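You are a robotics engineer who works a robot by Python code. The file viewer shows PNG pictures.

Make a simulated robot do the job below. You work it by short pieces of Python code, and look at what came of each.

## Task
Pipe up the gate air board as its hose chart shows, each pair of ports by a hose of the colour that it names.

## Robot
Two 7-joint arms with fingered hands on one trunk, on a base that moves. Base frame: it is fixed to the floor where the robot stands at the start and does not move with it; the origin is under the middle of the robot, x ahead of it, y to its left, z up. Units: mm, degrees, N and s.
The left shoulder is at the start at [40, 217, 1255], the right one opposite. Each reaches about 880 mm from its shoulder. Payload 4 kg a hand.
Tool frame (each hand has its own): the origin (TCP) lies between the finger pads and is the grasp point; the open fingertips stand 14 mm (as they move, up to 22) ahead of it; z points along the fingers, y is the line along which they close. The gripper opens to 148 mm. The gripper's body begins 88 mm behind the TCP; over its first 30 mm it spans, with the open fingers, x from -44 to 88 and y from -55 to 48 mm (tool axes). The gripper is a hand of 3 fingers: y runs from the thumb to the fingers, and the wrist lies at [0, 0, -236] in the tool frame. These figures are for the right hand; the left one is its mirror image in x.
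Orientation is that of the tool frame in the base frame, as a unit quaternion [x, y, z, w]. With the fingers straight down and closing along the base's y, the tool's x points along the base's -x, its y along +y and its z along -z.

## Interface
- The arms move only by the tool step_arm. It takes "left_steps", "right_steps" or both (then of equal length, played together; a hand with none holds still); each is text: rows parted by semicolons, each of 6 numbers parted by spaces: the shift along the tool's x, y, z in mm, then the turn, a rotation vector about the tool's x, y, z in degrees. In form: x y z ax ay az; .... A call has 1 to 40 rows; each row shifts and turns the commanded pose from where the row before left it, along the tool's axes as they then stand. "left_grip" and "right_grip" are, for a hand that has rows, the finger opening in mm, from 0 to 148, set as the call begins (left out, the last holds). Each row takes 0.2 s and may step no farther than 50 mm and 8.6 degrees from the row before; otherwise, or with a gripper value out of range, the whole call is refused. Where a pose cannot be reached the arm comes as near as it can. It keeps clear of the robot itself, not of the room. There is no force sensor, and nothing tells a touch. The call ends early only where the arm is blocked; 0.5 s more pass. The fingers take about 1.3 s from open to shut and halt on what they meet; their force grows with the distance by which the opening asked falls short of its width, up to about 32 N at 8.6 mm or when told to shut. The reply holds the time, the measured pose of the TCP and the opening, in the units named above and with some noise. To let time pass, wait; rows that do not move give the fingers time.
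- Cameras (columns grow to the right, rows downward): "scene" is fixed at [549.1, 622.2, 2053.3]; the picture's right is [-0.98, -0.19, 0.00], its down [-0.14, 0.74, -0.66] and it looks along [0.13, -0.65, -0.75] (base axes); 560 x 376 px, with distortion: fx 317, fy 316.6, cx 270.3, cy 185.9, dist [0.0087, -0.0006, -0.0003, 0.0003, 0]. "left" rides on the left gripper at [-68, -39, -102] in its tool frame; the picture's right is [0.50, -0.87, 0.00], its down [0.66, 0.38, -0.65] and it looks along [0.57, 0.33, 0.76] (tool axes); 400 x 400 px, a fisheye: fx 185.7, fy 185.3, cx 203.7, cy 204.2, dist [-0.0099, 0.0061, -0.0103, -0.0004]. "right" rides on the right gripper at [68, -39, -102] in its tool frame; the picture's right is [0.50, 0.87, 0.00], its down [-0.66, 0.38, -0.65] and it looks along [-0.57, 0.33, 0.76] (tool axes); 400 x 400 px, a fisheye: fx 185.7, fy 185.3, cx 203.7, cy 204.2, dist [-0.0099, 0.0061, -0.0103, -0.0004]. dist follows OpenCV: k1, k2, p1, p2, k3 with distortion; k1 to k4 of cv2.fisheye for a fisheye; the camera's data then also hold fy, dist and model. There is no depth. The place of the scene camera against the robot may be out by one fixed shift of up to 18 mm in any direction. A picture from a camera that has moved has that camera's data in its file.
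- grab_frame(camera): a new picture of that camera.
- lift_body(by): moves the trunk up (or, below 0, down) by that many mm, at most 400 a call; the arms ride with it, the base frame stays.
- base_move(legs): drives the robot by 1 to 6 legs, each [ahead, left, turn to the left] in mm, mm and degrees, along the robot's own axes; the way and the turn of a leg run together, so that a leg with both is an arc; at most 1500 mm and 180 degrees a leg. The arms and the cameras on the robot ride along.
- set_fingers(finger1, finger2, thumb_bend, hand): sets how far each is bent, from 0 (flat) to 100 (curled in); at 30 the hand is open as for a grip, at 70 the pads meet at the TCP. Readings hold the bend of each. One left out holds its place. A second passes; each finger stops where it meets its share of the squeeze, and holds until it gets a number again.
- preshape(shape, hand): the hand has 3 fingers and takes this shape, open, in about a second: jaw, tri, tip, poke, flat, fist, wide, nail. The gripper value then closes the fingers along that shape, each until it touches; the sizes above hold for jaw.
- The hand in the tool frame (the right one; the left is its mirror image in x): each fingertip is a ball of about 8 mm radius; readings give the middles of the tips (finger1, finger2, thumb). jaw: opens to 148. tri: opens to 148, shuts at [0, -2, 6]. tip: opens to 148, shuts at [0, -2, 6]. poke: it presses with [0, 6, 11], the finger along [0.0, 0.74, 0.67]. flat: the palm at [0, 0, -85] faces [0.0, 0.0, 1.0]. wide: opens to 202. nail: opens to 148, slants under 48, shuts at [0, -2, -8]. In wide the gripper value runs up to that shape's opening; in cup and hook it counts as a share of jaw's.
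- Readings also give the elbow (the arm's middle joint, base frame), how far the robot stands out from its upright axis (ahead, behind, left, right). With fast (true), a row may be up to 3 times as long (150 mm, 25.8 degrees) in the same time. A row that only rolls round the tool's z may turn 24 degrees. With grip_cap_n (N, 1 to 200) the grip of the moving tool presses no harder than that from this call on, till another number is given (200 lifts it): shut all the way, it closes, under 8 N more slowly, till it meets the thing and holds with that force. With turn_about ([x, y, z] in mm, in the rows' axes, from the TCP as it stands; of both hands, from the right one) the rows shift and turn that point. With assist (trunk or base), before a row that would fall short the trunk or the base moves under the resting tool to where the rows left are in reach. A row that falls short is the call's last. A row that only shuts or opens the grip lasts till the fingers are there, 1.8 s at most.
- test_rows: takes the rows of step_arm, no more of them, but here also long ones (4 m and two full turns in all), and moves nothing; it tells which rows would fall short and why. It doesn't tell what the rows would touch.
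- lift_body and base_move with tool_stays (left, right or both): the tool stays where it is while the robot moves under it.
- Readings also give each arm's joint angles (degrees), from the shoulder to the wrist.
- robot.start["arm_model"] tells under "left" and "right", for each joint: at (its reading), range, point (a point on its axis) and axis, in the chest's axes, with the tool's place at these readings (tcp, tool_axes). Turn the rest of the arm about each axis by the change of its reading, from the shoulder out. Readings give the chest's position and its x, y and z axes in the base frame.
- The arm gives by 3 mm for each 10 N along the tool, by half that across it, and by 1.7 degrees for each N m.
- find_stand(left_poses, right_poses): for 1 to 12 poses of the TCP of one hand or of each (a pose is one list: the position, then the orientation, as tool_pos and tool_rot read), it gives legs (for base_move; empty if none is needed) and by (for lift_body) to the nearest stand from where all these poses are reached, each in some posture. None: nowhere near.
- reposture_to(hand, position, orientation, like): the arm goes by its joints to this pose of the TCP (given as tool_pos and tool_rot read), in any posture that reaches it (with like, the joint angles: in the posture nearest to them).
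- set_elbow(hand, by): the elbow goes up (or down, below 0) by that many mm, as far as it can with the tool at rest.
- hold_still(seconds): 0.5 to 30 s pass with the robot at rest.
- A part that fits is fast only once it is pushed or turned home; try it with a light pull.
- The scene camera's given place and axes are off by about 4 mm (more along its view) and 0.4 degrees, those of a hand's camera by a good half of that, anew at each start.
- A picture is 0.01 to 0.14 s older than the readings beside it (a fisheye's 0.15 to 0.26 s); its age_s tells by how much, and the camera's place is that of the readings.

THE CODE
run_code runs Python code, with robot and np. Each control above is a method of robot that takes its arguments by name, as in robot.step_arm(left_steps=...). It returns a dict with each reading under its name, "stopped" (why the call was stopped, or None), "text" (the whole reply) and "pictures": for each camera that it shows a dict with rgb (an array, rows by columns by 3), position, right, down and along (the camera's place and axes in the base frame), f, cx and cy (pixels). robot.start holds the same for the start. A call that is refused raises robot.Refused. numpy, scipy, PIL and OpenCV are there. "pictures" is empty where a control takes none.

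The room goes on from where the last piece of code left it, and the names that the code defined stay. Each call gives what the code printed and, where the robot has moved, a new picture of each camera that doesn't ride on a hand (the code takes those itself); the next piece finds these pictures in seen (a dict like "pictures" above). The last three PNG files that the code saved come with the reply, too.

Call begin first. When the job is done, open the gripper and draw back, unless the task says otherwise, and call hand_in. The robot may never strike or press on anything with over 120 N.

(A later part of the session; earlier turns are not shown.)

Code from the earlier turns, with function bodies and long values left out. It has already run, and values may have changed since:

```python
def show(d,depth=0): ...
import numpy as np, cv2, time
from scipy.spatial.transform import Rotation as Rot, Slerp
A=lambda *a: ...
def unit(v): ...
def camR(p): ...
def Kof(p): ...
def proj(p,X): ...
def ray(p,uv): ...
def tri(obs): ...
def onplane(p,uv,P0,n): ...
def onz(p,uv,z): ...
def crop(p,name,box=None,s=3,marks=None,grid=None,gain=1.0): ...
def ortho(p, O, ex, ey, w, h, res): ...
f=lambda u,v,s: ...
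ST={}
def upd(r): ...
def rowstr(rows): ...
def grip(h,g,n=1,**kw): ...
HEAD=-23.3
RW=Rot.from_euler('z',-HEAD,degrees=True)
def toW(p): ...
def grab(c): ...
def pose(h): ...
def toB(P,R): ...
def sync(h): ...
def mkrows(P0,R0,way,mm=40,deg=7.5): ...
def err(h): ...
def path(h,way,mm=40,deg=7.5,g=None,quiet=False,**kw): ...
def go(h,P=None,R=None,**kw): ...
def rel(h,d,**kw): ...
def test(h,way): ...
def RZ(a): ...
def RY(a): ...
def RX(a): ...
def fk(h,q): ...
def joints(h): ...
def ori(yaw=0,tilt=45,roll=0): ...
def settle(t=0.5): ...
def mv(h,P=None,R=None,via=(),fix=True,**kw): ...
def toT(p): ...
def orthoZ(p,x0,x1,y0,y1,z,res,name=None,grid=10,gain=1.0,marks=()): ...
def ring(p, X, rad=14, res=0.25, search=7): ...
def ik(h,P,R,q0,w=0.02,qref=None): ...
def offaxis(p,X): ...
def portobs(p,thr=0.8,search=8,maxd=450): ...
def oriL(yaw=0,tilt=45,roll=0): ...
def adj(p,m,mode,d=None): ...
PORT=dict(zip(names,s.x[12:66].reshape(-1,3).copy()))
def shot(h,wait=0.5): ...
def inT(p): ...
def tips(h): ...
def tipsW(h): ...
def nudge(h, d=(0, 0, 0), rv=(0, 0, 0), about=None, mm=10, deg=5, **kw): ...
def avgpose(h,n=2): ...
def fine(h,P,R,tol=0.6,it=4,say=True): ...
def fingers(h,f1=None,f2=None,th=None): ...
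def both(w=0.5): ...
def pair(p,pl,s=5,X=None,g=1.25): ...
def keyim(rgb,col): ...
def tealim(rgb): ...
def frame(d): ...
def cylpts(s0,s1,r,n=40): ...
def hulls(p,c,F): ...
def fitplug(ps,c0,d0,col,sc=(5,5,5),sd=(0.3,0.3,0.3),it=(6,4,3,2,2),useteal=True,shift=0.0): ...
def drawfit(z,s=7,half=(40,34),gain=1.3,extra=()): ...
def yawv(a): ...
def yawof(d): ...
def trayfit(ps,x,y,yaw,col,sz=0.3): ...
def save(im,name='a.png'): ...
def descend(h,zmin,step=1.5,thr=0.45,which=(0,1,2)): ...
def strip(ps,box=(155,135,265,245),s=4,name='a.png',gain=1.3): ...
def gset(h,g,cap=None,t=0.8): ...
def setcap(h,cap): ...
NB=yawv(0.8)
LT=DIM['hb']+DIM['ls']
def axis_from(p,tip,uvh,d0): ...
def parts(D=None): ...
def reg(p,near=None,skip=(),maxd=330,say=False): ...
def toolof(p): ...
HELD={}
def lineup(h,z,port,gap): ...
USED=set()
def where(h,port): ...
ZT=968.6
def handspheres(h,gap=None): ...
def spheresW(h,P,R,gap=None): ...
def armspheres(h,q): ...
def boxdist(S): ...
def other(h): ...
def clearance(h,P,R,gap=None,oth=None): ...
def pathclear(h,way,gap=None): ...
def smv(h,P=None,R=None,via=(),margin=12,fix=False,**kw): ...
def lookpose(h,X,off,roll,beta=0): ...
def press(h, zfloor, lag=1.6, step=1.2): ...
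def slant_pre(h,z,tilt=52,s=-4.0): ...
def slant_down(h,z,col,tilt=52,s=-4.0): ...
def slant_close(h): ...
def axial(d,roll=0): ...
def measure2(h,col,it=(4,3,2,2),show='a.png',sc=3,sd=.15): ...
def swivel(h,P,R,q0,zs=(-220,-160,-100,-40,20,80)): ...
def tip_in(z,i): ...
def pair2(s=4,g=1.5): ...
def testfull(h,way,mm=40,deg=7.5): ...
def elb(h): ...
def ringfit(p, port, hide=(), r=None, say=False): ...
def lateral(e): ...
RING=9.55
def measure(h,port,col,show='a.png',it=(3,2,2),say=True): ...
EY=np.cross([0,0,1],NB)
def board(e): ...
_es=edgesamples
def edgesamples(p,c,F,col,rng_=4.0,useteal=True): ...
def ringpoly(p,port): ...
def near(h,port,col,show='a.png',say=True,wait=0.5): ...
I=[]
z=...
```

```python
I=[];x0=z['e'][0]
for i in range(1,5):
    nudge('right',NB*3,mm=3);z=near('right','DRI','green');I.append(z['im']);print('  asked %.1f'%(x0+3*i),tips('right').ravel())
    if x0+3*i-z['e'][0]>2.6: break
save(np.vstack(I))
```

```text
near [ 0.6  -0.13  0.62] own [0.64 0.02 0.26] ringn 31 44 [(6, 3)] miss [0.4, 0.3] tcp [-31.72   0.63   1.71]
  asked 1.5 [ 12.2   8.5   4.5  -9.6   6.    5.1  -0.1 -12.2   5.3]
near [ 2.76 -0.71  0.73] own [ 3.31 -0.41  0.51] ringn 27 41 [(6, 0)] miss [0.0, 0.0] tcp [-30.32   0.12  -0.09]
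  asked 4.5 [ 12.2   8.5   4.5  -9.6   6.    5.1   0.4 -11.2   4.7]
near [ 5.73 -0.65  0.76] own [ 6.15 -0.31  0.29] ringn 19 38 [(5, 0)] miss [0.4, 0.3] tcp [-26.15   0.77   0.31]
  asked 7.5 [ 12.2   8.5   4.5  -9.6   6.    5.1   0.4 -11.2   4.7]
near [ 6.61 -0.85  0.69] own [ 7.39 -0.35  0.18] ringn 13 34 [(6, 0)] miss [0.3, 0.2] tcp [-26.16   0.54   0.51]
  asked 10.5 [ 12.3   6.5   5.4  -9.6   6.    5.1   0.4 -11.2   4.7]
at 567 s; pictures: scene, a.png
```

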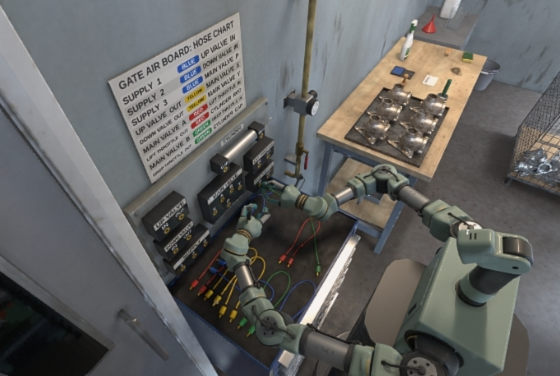

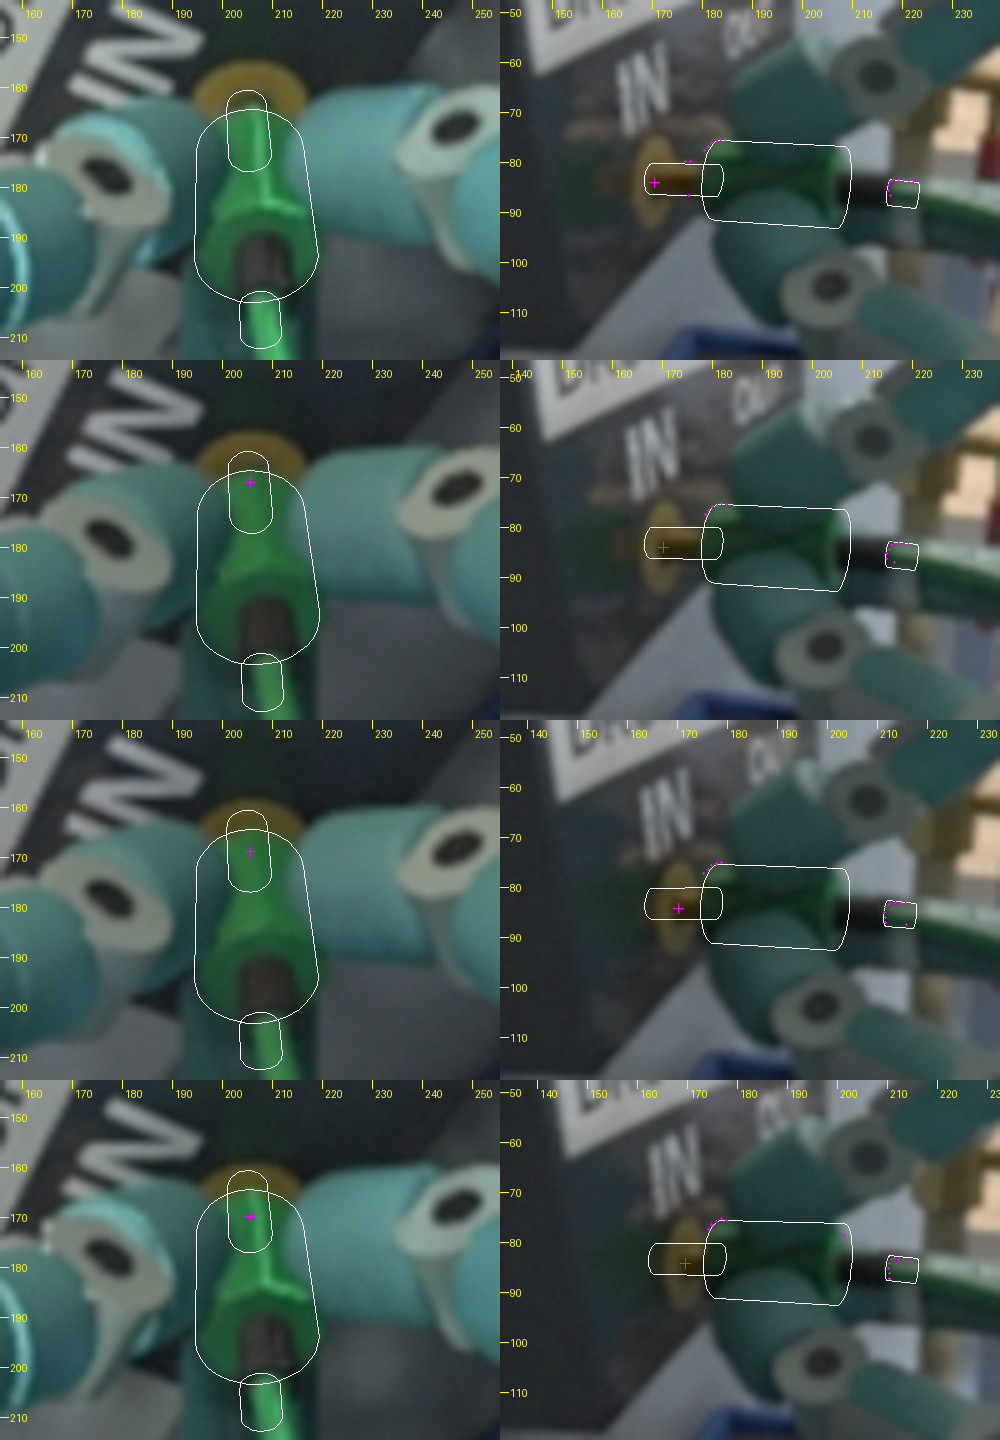

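```python
gset('right',0,cap=32,t=0.5);I=[];asked=x0+12
for i in range(1,5):
    nudge('right',NB*2.5,mm=3);asked+=2.5;z=near('right','DRI','green');I.append(z['im']);print('  asked %.1f'%asked,tips('right').ravel())
    if z['e0'][0]-z['e'][0]>3 or z['e'][0]>12.5: break
save(np.vstack(I))
```

```text
near [ 7.38 -0.87  0.68] own [ 8.55 -0.32  0.47] ringn 10 28 [(5, 0)] miss [0.3, 0.2] tcp [-25.73   0.29   1.41]
  asked 13.0 [ 11.2   7.9   3.9  -9.6   6.    5.1   0.4 -10.2   3.4]
near [ 8.22 -0.88  0.64] own [ 9.77 -0.1   0.2 ] ringn 8 26 [(5, 0)] miss [0.1, 0.1] tcp [-23.27   0.88   1.41]
  asked 15.5 [ 11.2   7.9   3.9  -9.6   6.    5.1   0.4 -10.2   3.4]
near [12.37 -0.62  0.66] own [13.81  0.05  0.42] ringn 0 0 [(5, 0)] miss [0.3, 0.3] tcp [-19.6   -0.42   0.81]
  asked 18.0 [ 12.1   7.2   4.1  -9.3   6.5   5.2   0.4 -10.2   3.4]
near [12.93 -0.42  0.58] own [14.17  0.17  0.36] ringn 0 0 [(4, 0)] miss [0.3, 0.2] tcp [-19.23  -0.26   0.71]
  asked 20.5 [ 12.5   7.8   3.6  -9.3   6.5   5.2   0.4 -10.2   3.4]
at 573 s; pictures: scene, a.png
```

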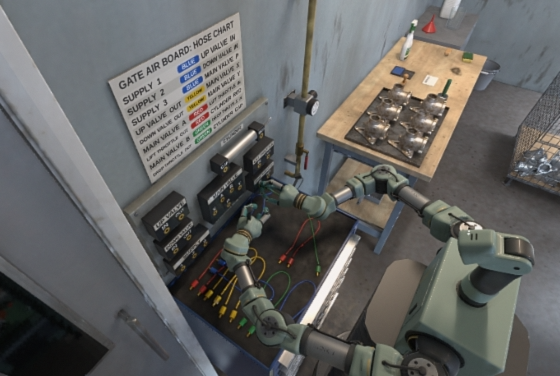

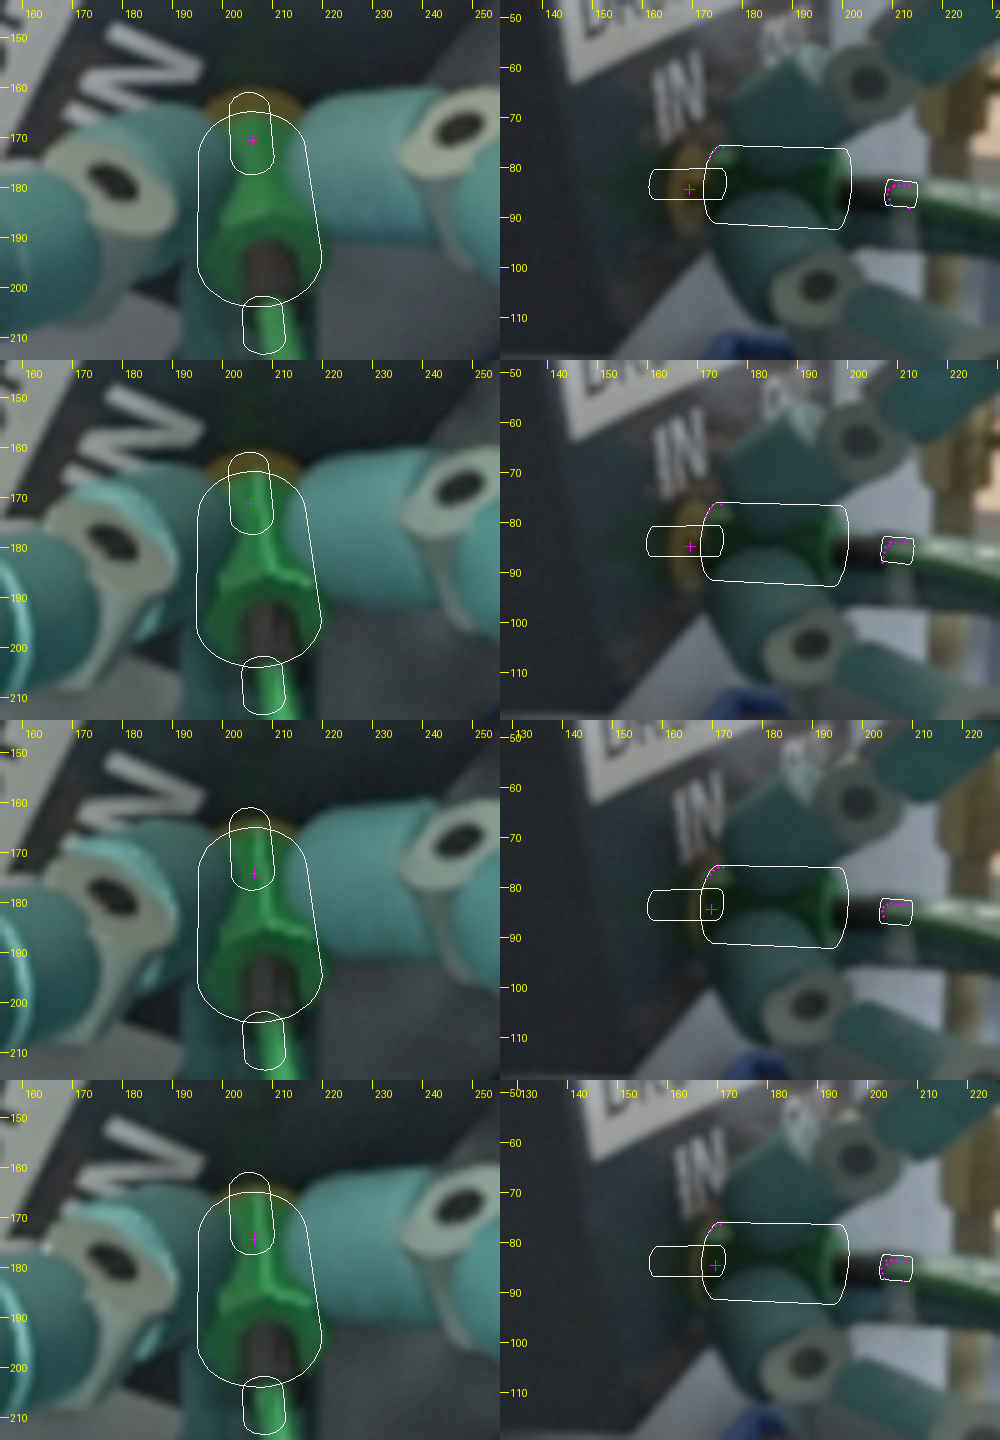

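```python
I=[]
nudge('right',-NB*7,mm=4);z=near('right','DRI','green');I.append(z['im'])
nudge('right',-NB*3,mm=3);z=near('right','DRI','green');I.append(z['im'])
nudge('right',NB*2.5,mm=3)
gset('right',34,t=0.6);z=near('right','DRI','green');I.append(z['im'])
save(np.vstack(I))
```

```text
near [12.35 -0.58  0.69] own [13.44 -0.01  0.34] ringn 0 0 [(5, 0)] miss [0.0, 0.0] tcp [-19.86  -0.31   0.61]
near [12.36 -0.61  0.83] own [12.97 -0.25  0.51] ringn 0 0 [(5, 0)] miss [0.1, 0.1] tcp [-19.34  -1.82   1.61]
near [12.19 -2.46  0.46] own [13.   -2.21  0.71] ringn 0 14 [(32, 0)] miss [0.6, 0.5] tcp [-19.44  -1.32   0.91]
at 579 s; pictures: scene, a.png
```

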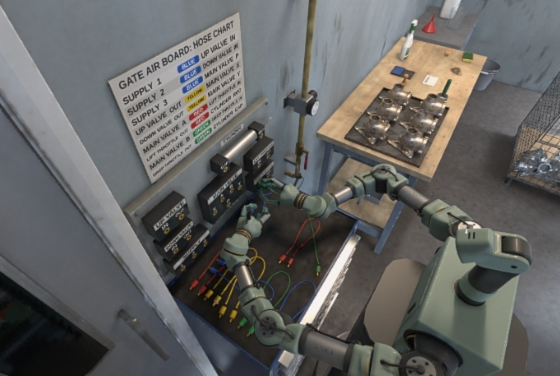

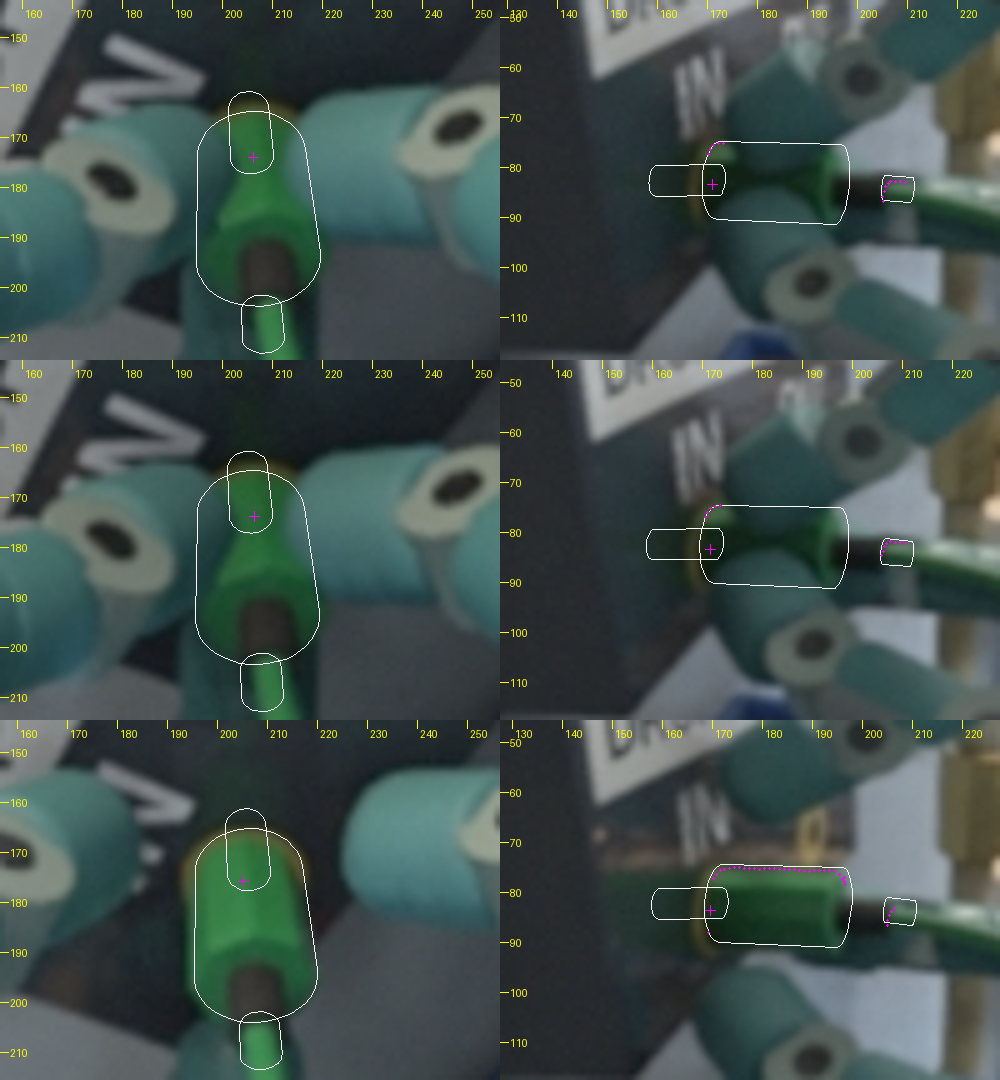

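```python
USED.add('DRI')
nudge('right',(-30,0,8),mm=10);nudge('right',(-50,0,60),mm=20)
pl=shot('left');crop(pl,'a.png',s=3,grid=20,gain=1.2)
smv('left',A(560,420,1180),ori(-60,45,60),via=[(A(660,300,1120),pose('left')[1])])
pl=shot('left');orthoZ(pl,380,850,-60,630,966,0.5,'b.png',grid=50,gain=1.3);print(joints('right'),elb('right'))
```

```text
left at [ 560.55  420.08 1185.  ] err [0.55 0.08 5.  ] [-0.    0.04 -0.07] gap 30.2
left at [ 560.55  420.08 1185.  ] err [0.55 0.08 5.  ] [-0.    0.04 -0.07] gap 30.2 q [104.  55. -90. 112. -93.  62. -79.]
[ 78.3  41.7 -86.8 119.5  19.8 -88.4 -65.1] [ 360.87 -157.61 1197.6 ]
at 585 s; pictures: scene, a.png, b.png
```

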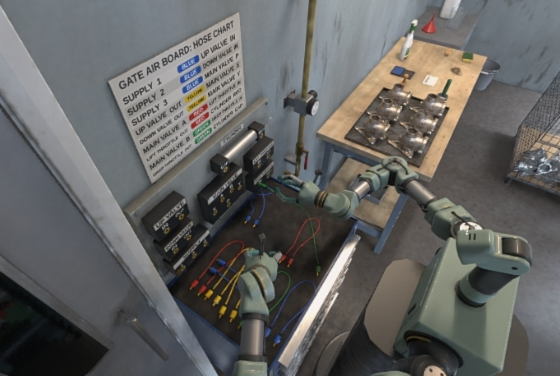

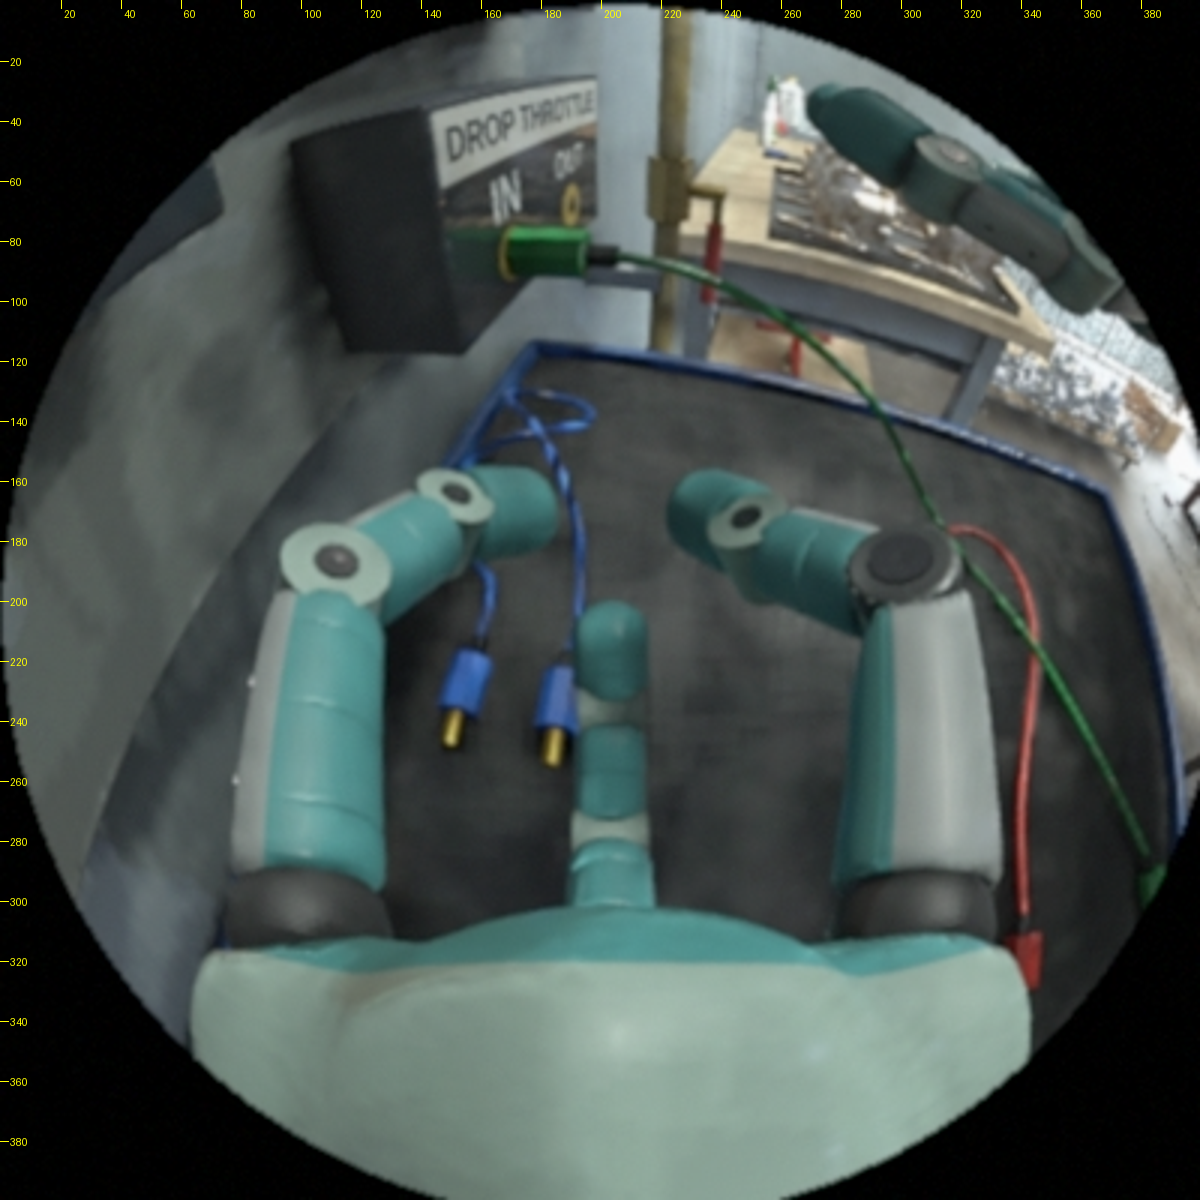

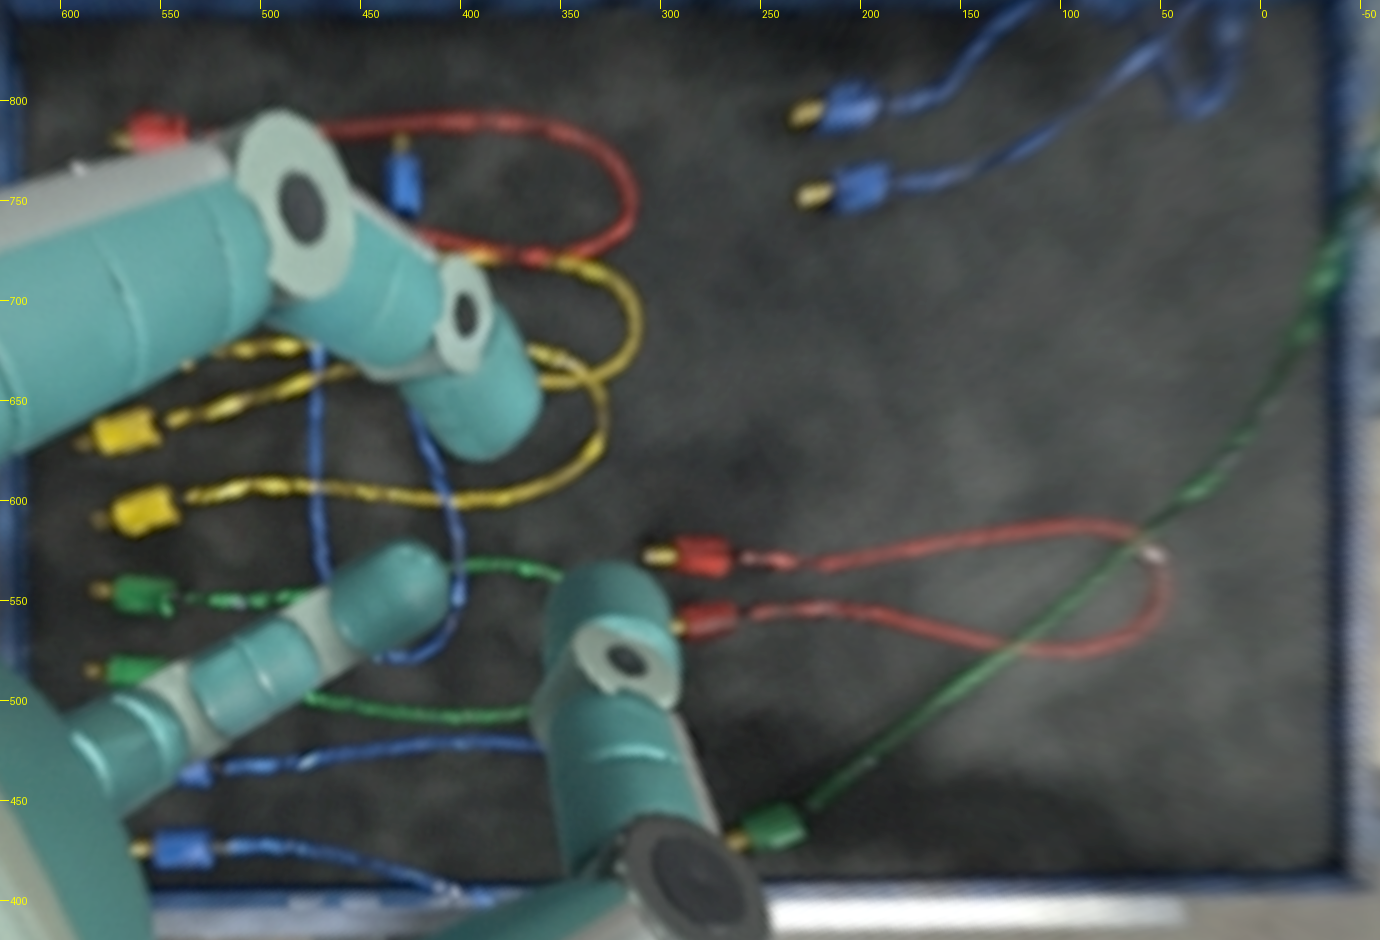

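```python
gset('left',148)
smv('left',A(640,470,1080),ori(0,20,0))
a=shot('left');orthoZ(a,520,840,280,630,965,0.28,'a.png',grid=20,gain=1.3)
smv('left',A(490,470,1080),ori(0,10,0))
b=shot('left');orthoZ(b,380,700,280,630,965,0.28,'b.png',grid=20,gain=1.3)
```

```text
left at [ 639.71  468.87 1080.  ] err [-0.29 -1.13 -0.  ] [ 0.03  0.13 -0.06] gap 145.9 q [  99.   37.  -96.   95. -128.   94.   32.]
left at [ 491.12  471.84 1078.8 ] err [ 1.12  1.84 -1.2 ] [ 0.02 -0.18  0.04] gap 145.9 q [ 103.   45.  -95.  121. -123.  104.   44.]
at 594 s; pictures: scene, a.png, b.png
```

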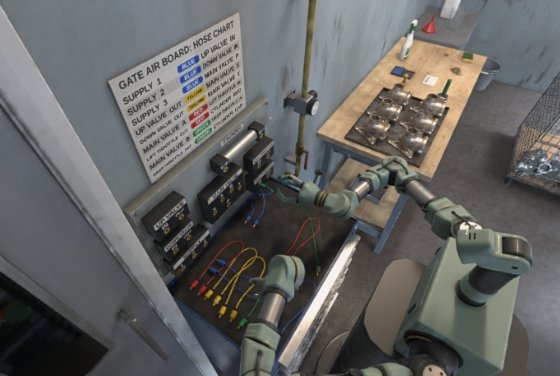

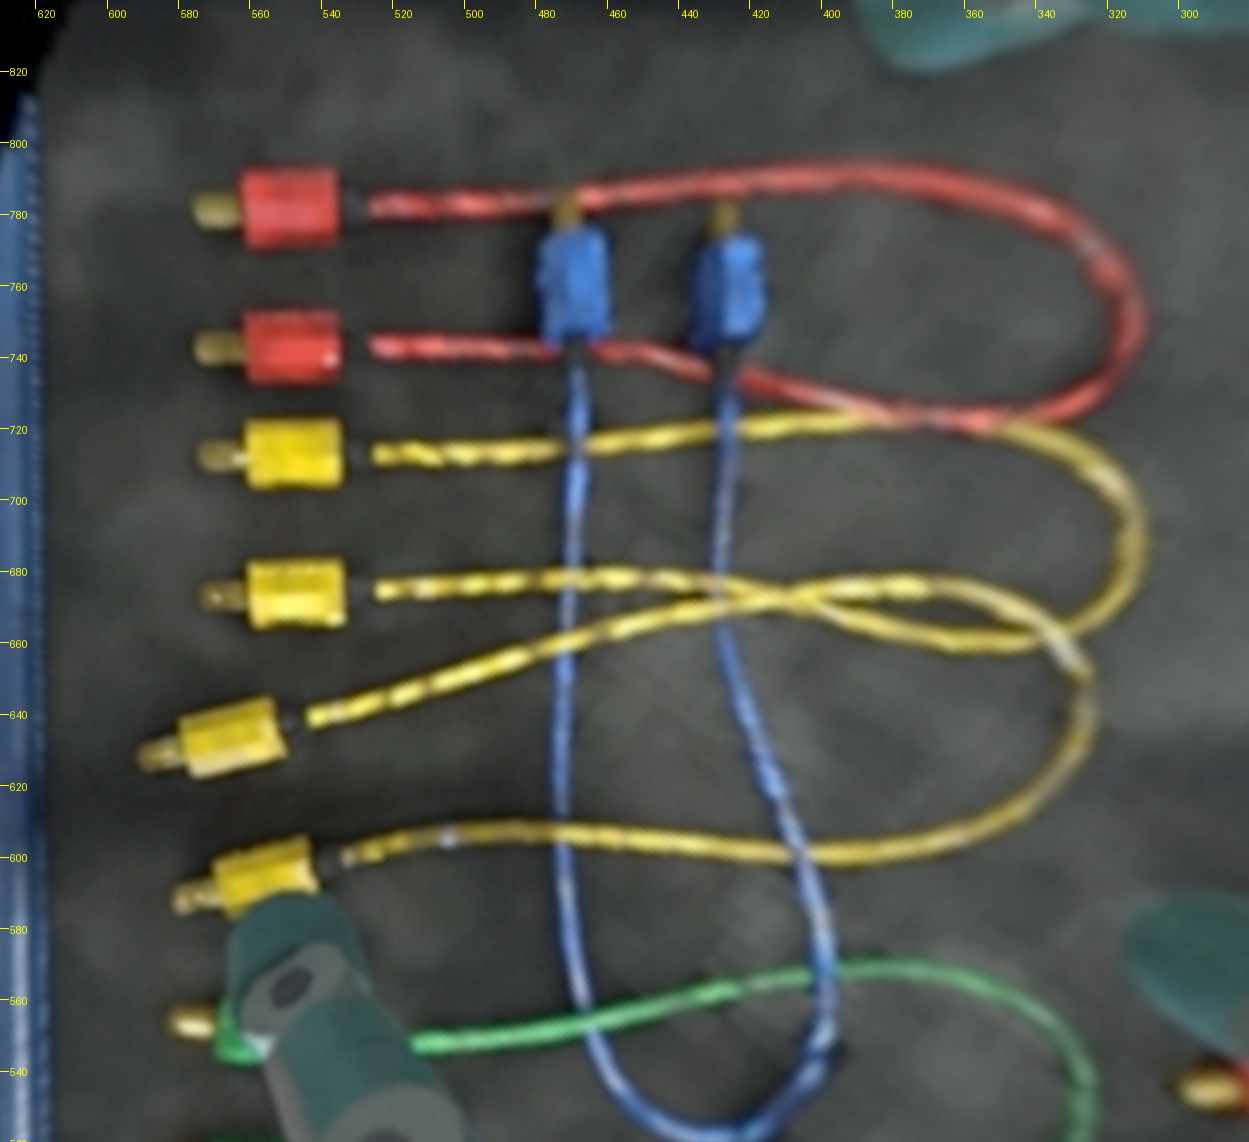

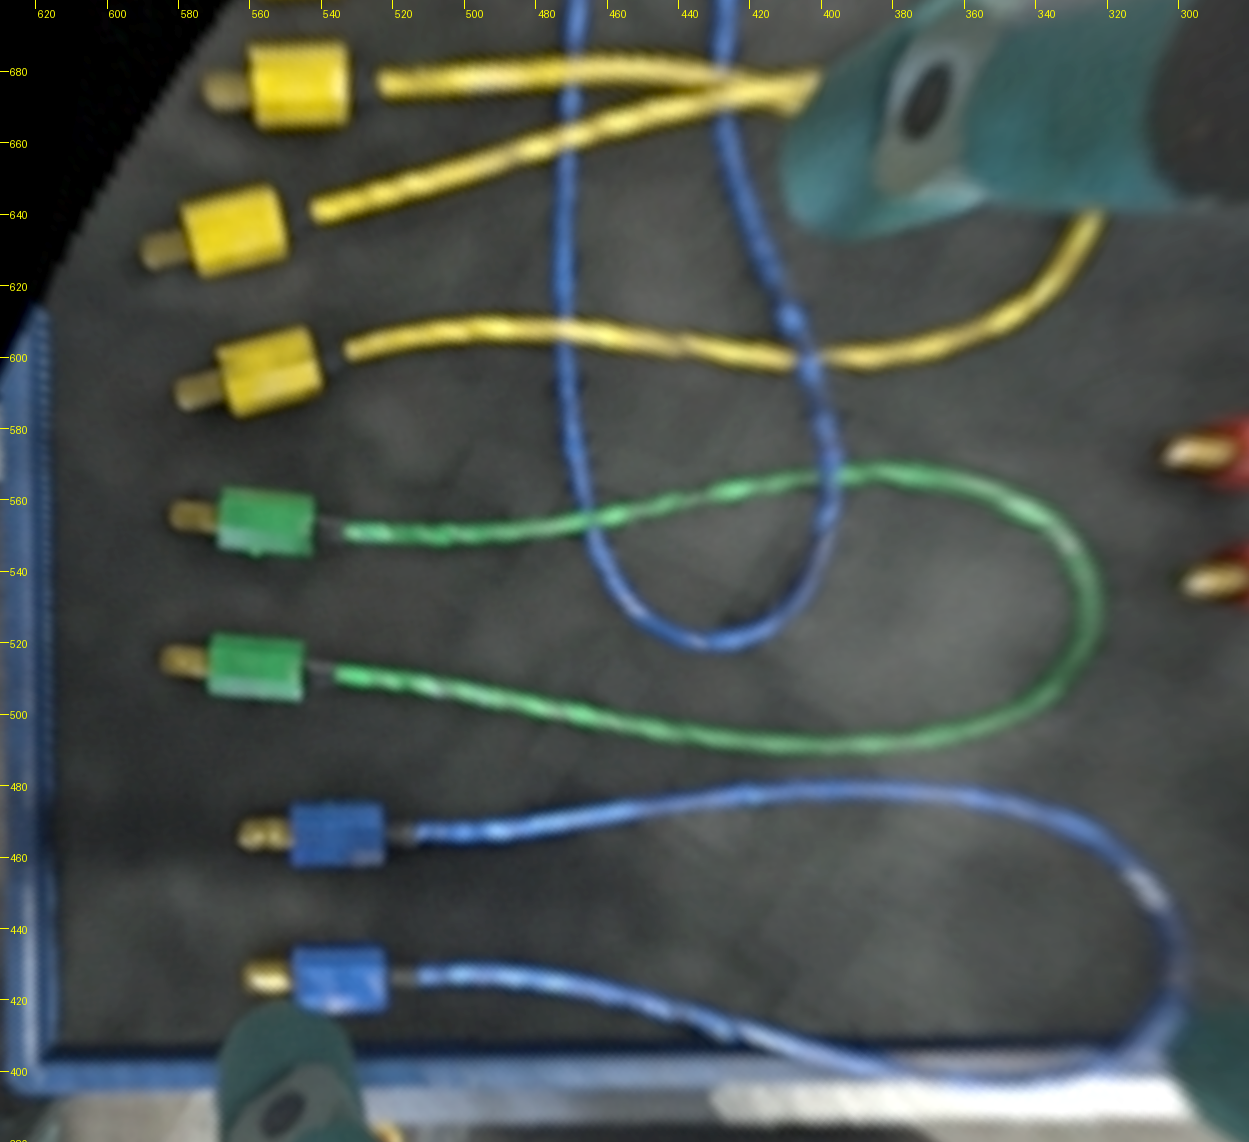

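```python
src11=r'''
def bpose(z,side,s0=0.0,lean=None,y0=-4.0):
    # upright grip across the plug; side=+1: thumb on the plug's left, -1: on its right
    R=ori(yawof(z['d'])+90*side,0)
    if lean is not None: R=Rot.from_rotvec(A(lean),degrees=True)*R
    c=z['c'].copy();c[2]=ZT
    P=c+s0*yawv(yawof(z['d']))-R.apply([0,y0,6])
    low=min(R.apply([x,y,6])[2] for x,y in((17,10),(-17,10),(0,-20)))
    P[2]=968.0-low+(0.0 if lean is None else 0.03*np.linalg.norm(lean))
    return P,R
def bdown(h,col,x,y,yaw,side,s0=0.0,lean=None,gap=28,via=(),y0=-4.0):
    z=dict(c=A(x,y,ZT),d=yawv(yaw));P,R=bpose(z,side,s0,lean,y0)
    gset(h,50,cap=12,t=0.5)
    smv(h,P+A(0,0,32),R,via=via,margin=5)
    p=shot(h);z=trayfit([p],x,y,yaw,col);im=drawfit(z,5,half=(45,45));P,R=bpose(z,side,s0,lean,y0)
    if z['rms']>0.8 or z['n'][0][0]<15: save(im);raise Exception('poor fit')
    gset(h,gap,t=0.6)
    fine(h,P+A(0,0,19),R,tol=1.0,it=3,say=False)
    nudge(h,P+A(0,0,6)-avgpose(h,2)[0],mm=5);nudge(h,P+A(0,0,-0.8)-avgpose(h,2)[0],mm=3)
    print('down',avgpose(h,2)[0]-P,tips(h).ravel())
    return z,[im,cam1(h)]
def cam1(h,s=5): return np.array(crop(shot(h),None,(158,140,248,230),s=s,grid=20,gain=1.3))
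def bgrab(h,*a,lift=25,**k):
    z,I=bdown(h,*a,**k)
    gset(h,0,cap=7,t=0.7);gset(h,0,cap=14,t=0.5)
    P,R=pose(h);HELD['c']=R.inv().apply(z['c']-P);HELD['d']=R.inv().apply(z['d']);HELD['R']=R;HELD['z']=P[2]
    nudge(h,(0,0,lift),mm=6);I.append(cam1(h));print('held',tips(h).ravel(),ST[h+'_finger_gap']);save(np.hstack(I));return z
def turnpath(h,pts):
    # pts: (x,y,z,turn from now in degrees)
    P,R=pose(h);way=[];a0=0;P0=P
    for x,y,zz,a in pts:
        n=max(1,int(np.ceil(abs(a-a0)/60)))
        for i in range(1,n+1): way.append((P0+(A(x,y,zz)-P0)*i/n,RZ(a0+(a-a0)*i/n)*R))
        a0=a;P0=A(x,y,zz)
    return way
def runway(h,way,**k): return smv(h,*way[-1],via=way[:-1],**k)
def bdrop(h,dz=1.5,up=60,gap=34):
    nudge(h,(0,0,HELD['z']+dz-avgpose(h,1)[0][2]),mm=7);gset(h,gap,t=0.6);nudge(h,(0,0,up),mm=15)
def shift(y):
    cur=RW.apply([*ST['robot x, y, heading'][:2],0]);hd=ST['robot x, y, heading'][2]-HEAD
    d=RZ(-hd).apply([35-cur[0],y-cur[1],0]);upd(robot.base_move(legs=[[float(d[0]),float(d[1]),0]]));sync('left');sync('right')
    print('base',RW.apply([*ST['robot x, y, heading'][:2],0]),ST['robot x, y, heading'][2])
def basey(): return RW.apply([*ST['robot x, y, heading'][:2],0])[1]
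'''
open('lib11.py','w').write(src11); exec(src11)
smv('right',A(540,20,1250),ori(10,80))
print(basey())
z=bgrab('left','yellow',633,566,101,-1,s0=1,via=[(A(600,540,1080),ori(11,0))])
```

```text
Traceback (most recent call last):
  File "code90", line 47, in <module>
    smv('right',A(540,20,1250),ori(10,80))
    ~~~^^^^^^^^^^^^^^^^^^^^^^^^^^^^^^^^^^^
Exception: right hand would fall short: row 1 (row 1: joint 4 at its end (1 is at the shoulder); short by 35.0 mm and 2.0 degrees; the last pose is in reach with the trunk moved by -100.0 mm; with assist the robot looks for a place from which the rows are in reach)
at 594 s; pictures: scene
```

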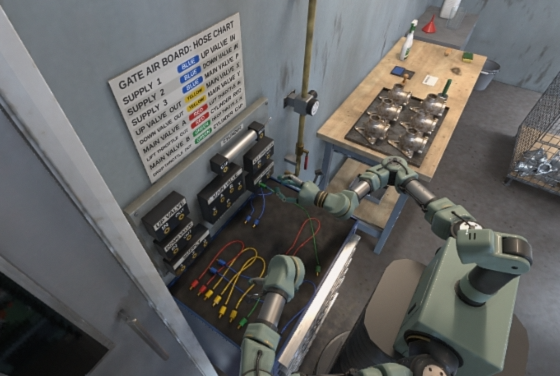

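```python
smv('right',A(620,-40,1300),ori(5,80))
print(basey())
z=bgrab('left','yellow',633,566,101,-1,s0=1,via=[(A(600,540,1080),ori(11,0))])
```

```text
right at [ 622.42  -38.33 1301.8 ] err [2.42 1.67 1.8 ] [-0.11 -0.03 -0.18] gap 34.6 q [ 99.  71. -81. 127.  51. -67. -93.]
282.4116679135514
left at [ 627.99  563.34 1005.4 ] err [-0.89 -2.88 -0.6 ] [-0.1   0.05  0.12] gap 50.5 q [  94.   38. -101.   74. -115.  100.   15.]
plug [633.05 563.64 968.57] yaw 102.7 [(68, 31)] rms 0.27
down [-2.2  -0.61  0.75] [-18.5   9.9   6.2  18.9  11.1   5.6   0.1 -22.3   5.1]
held [-10.7   6.9   3.9  11.4   5.9   3.6  -0.1 -18.    4.4] 20.6
at 617 s; pictures: scene, a.png
```

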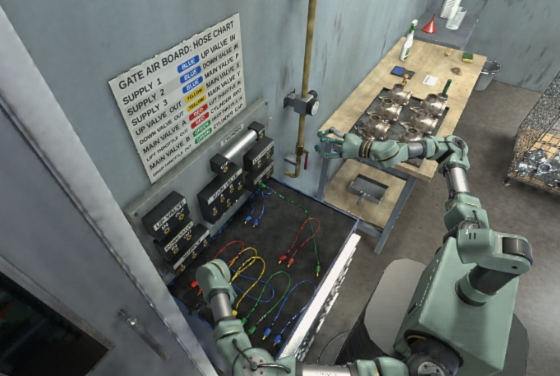

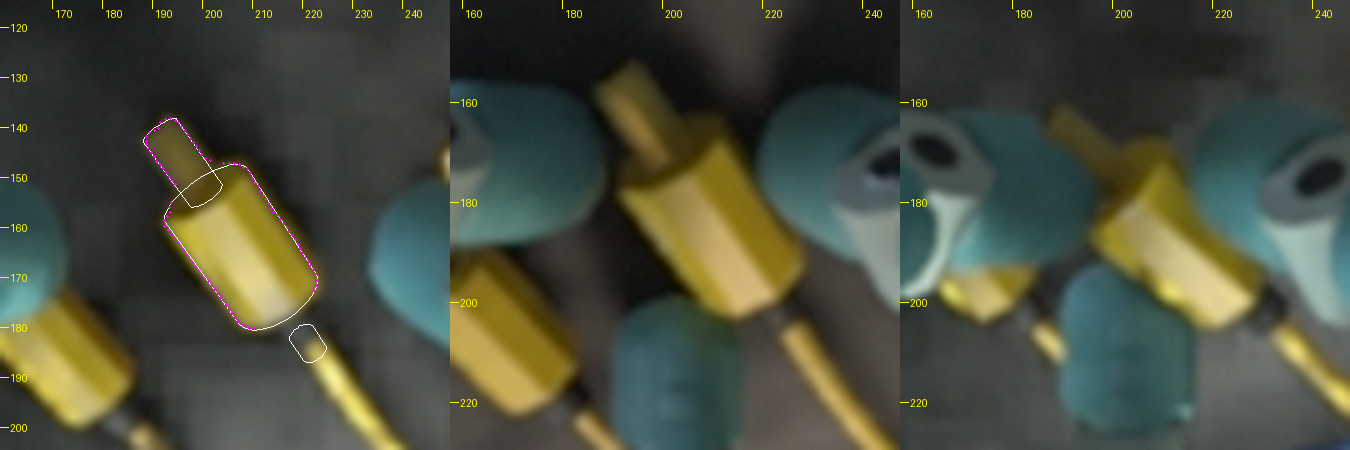

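```python
runway('left',turnpath('left',[(630,555,1085,0),(650,420,1130,-70),(600,270,1120,-150)]),mm=20,deg=6)
crop(shot('left'),'a.png',s=2,gain=1.2);print(tips('left').ravel())
```

```text
left at [ 600.26  270.49 1122.6 ] err [0.26 0.49 2.6 ] [ 0.14 -0.3   0.18] gap 21.0 q [ 109.    4. -105.   65. -100.  104. -112.]
[-10.7   6.9   3.9  11.4   5.9   3.6  -0.1 -18.    4.4]
at 625 s; pictures: scene, a.png
```

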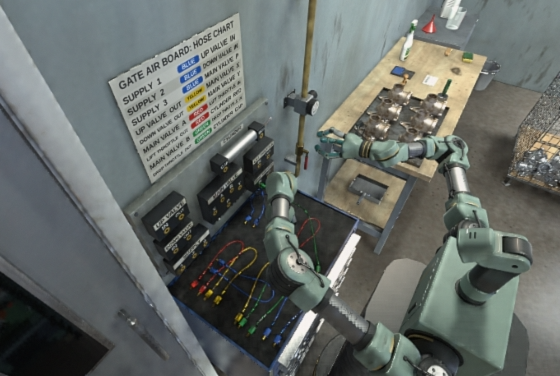

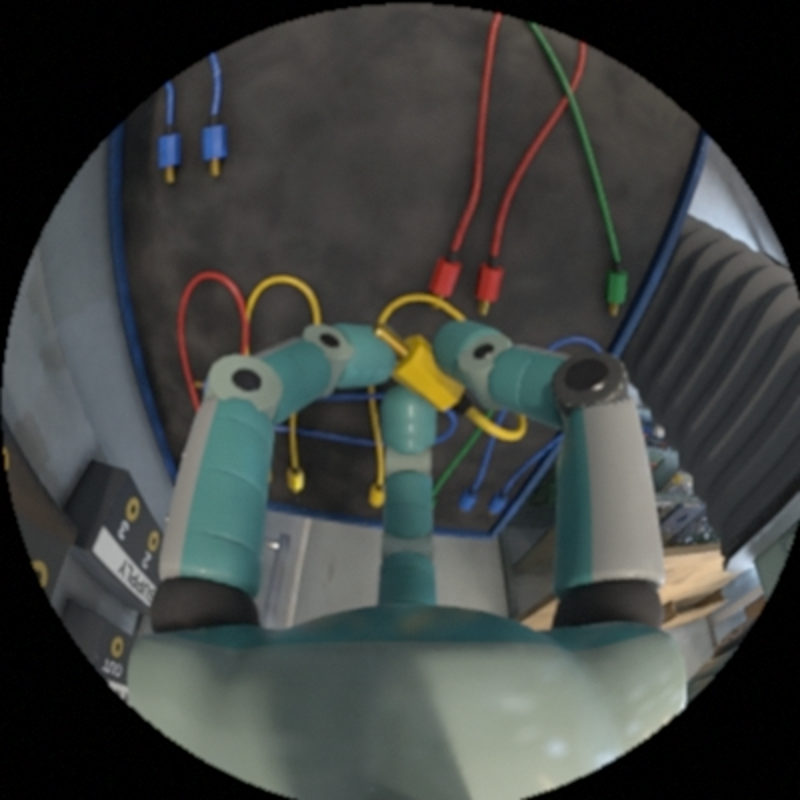

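```python
runway('left',turnpath('left',[(490,160,1050,-45)]),mm=15,deg=5)
a=shot('left');b=shot('right',0);save(np.hstack([np.array(crop(v,None,s=2,gain=1.2)) for v in(a,b)]));print(tips('left').ravel())
```

```text
left at [ 490.81  161.08 1046.8 ] err [ 0.81  1.08 -3.2 ] [ 0.07  0.22 -0.3 ] gap 21.0 q [ 104.   -6. -103.   82. -102.   93. -126.]
[-10.7   6.9   3.9  11.4   5.9   3.6  -0.1 -18.    4.4]
at 628 s; pictures: scene, a.png
```

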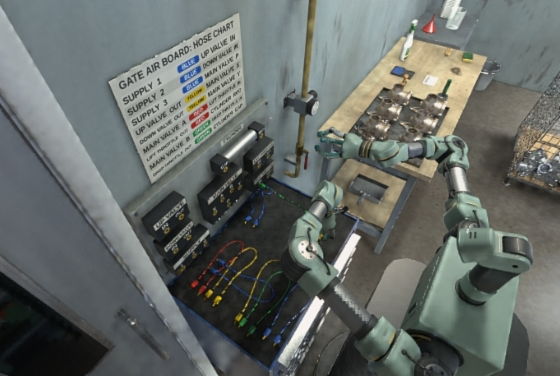

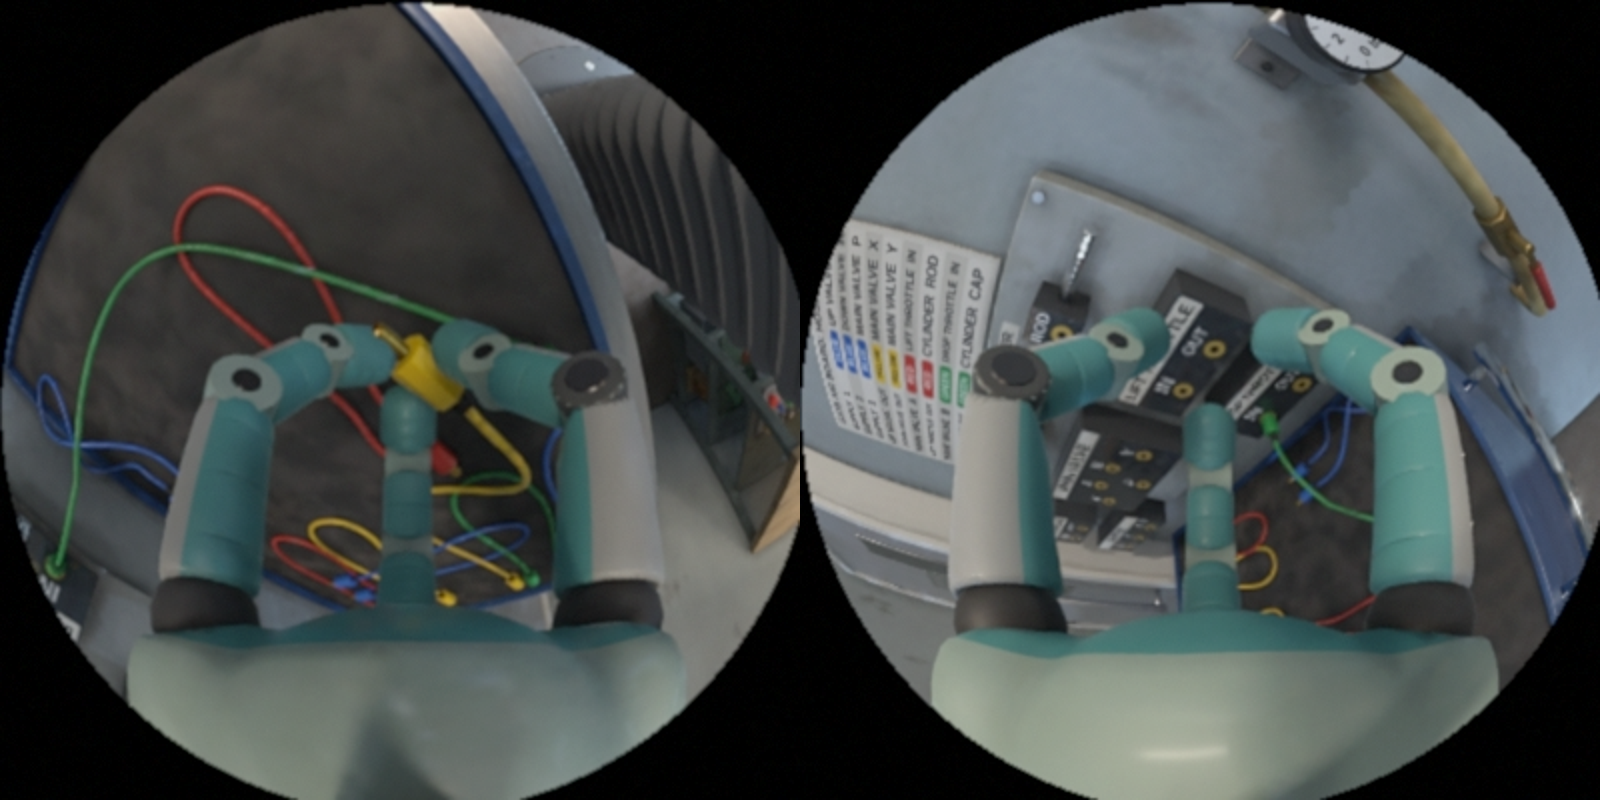

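```python
runway('left',turnpath('left',[(464,128,1000,-20)]),mm=12,deg=5,margin=5)
bdrop('left',up=90)
gset('left',148)
smv('left',A(540,330,1150),ori(-90,0))
a=shot('left');orthoZ(a,380,850,-60,630,965,0.5,'a.png',grid=50,gain=1.3)
```

```text
left at [ 461.46  127.09 1002.8 ] err [-2.54 -0.91  2.8 ] [-0.2   0.06  0.15] gap 21.0 q [ 100.  -11. -105.   81. -104.   89. -139.]
left at [ 537.76  330.68 1150.3 ] err [-2.24  0.68  0.3 ] [-0.25  0.07 -0.13] gap 146.7 q [ 112.   18.  -99.   89. -104.  107.  -56.]
at 641 s; pictures: scene, a.png
```

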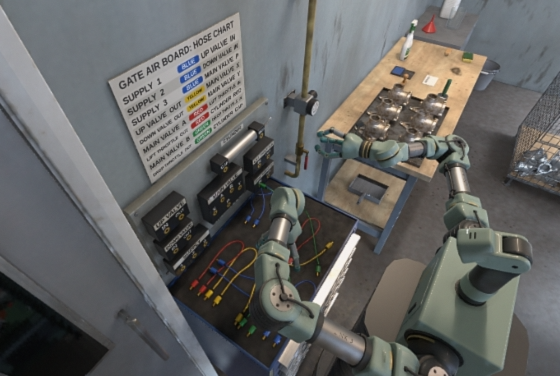

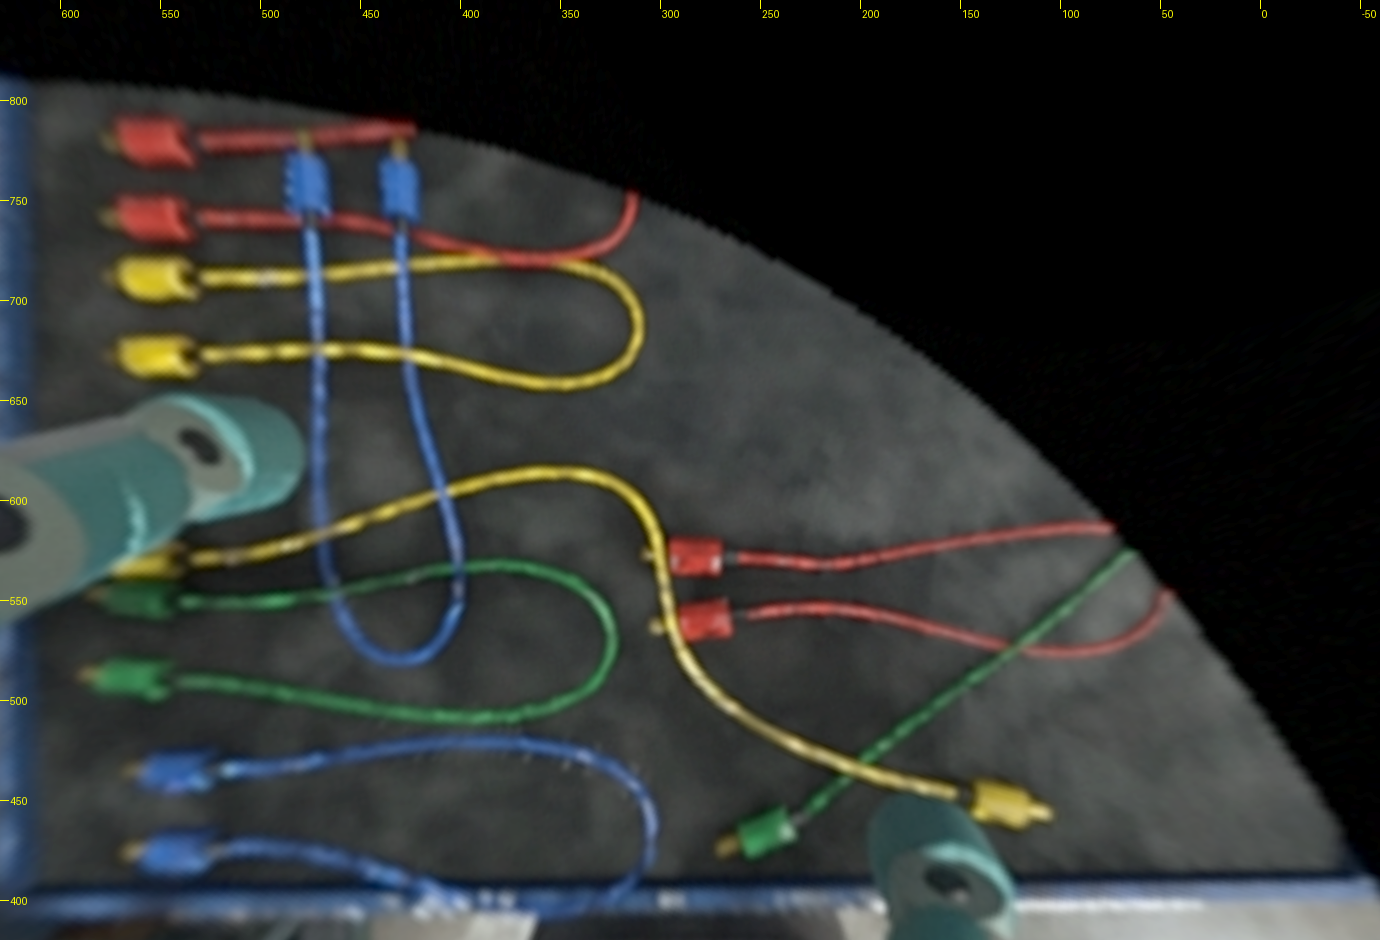

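```python
shift(225)
z=bgrab('left','yellow',673,547,90,+1,s0=-2,via=[(A(620,480,1090),ori(-140,0))])
```

```text
base [ 32.06 222.86   0.  ] -23.4
Traceback (most recent call last):
  File "code95", line 3, in <module>
    z=bgrab('left','yellow',673,547,90,+1,s0=-2,via=[(A(620,480,1090),ori(-140,0))])
Exception: left hand would fall short: row 4 (row 4: joint 7 at its end (1 is at the shoulder); short by 35.0 mm and 12.0 degrees; another posture of the arm reaches the last pose; with assist the robot looks for a place from which the rows are in reach)
at 646 s; pictures: scene
```

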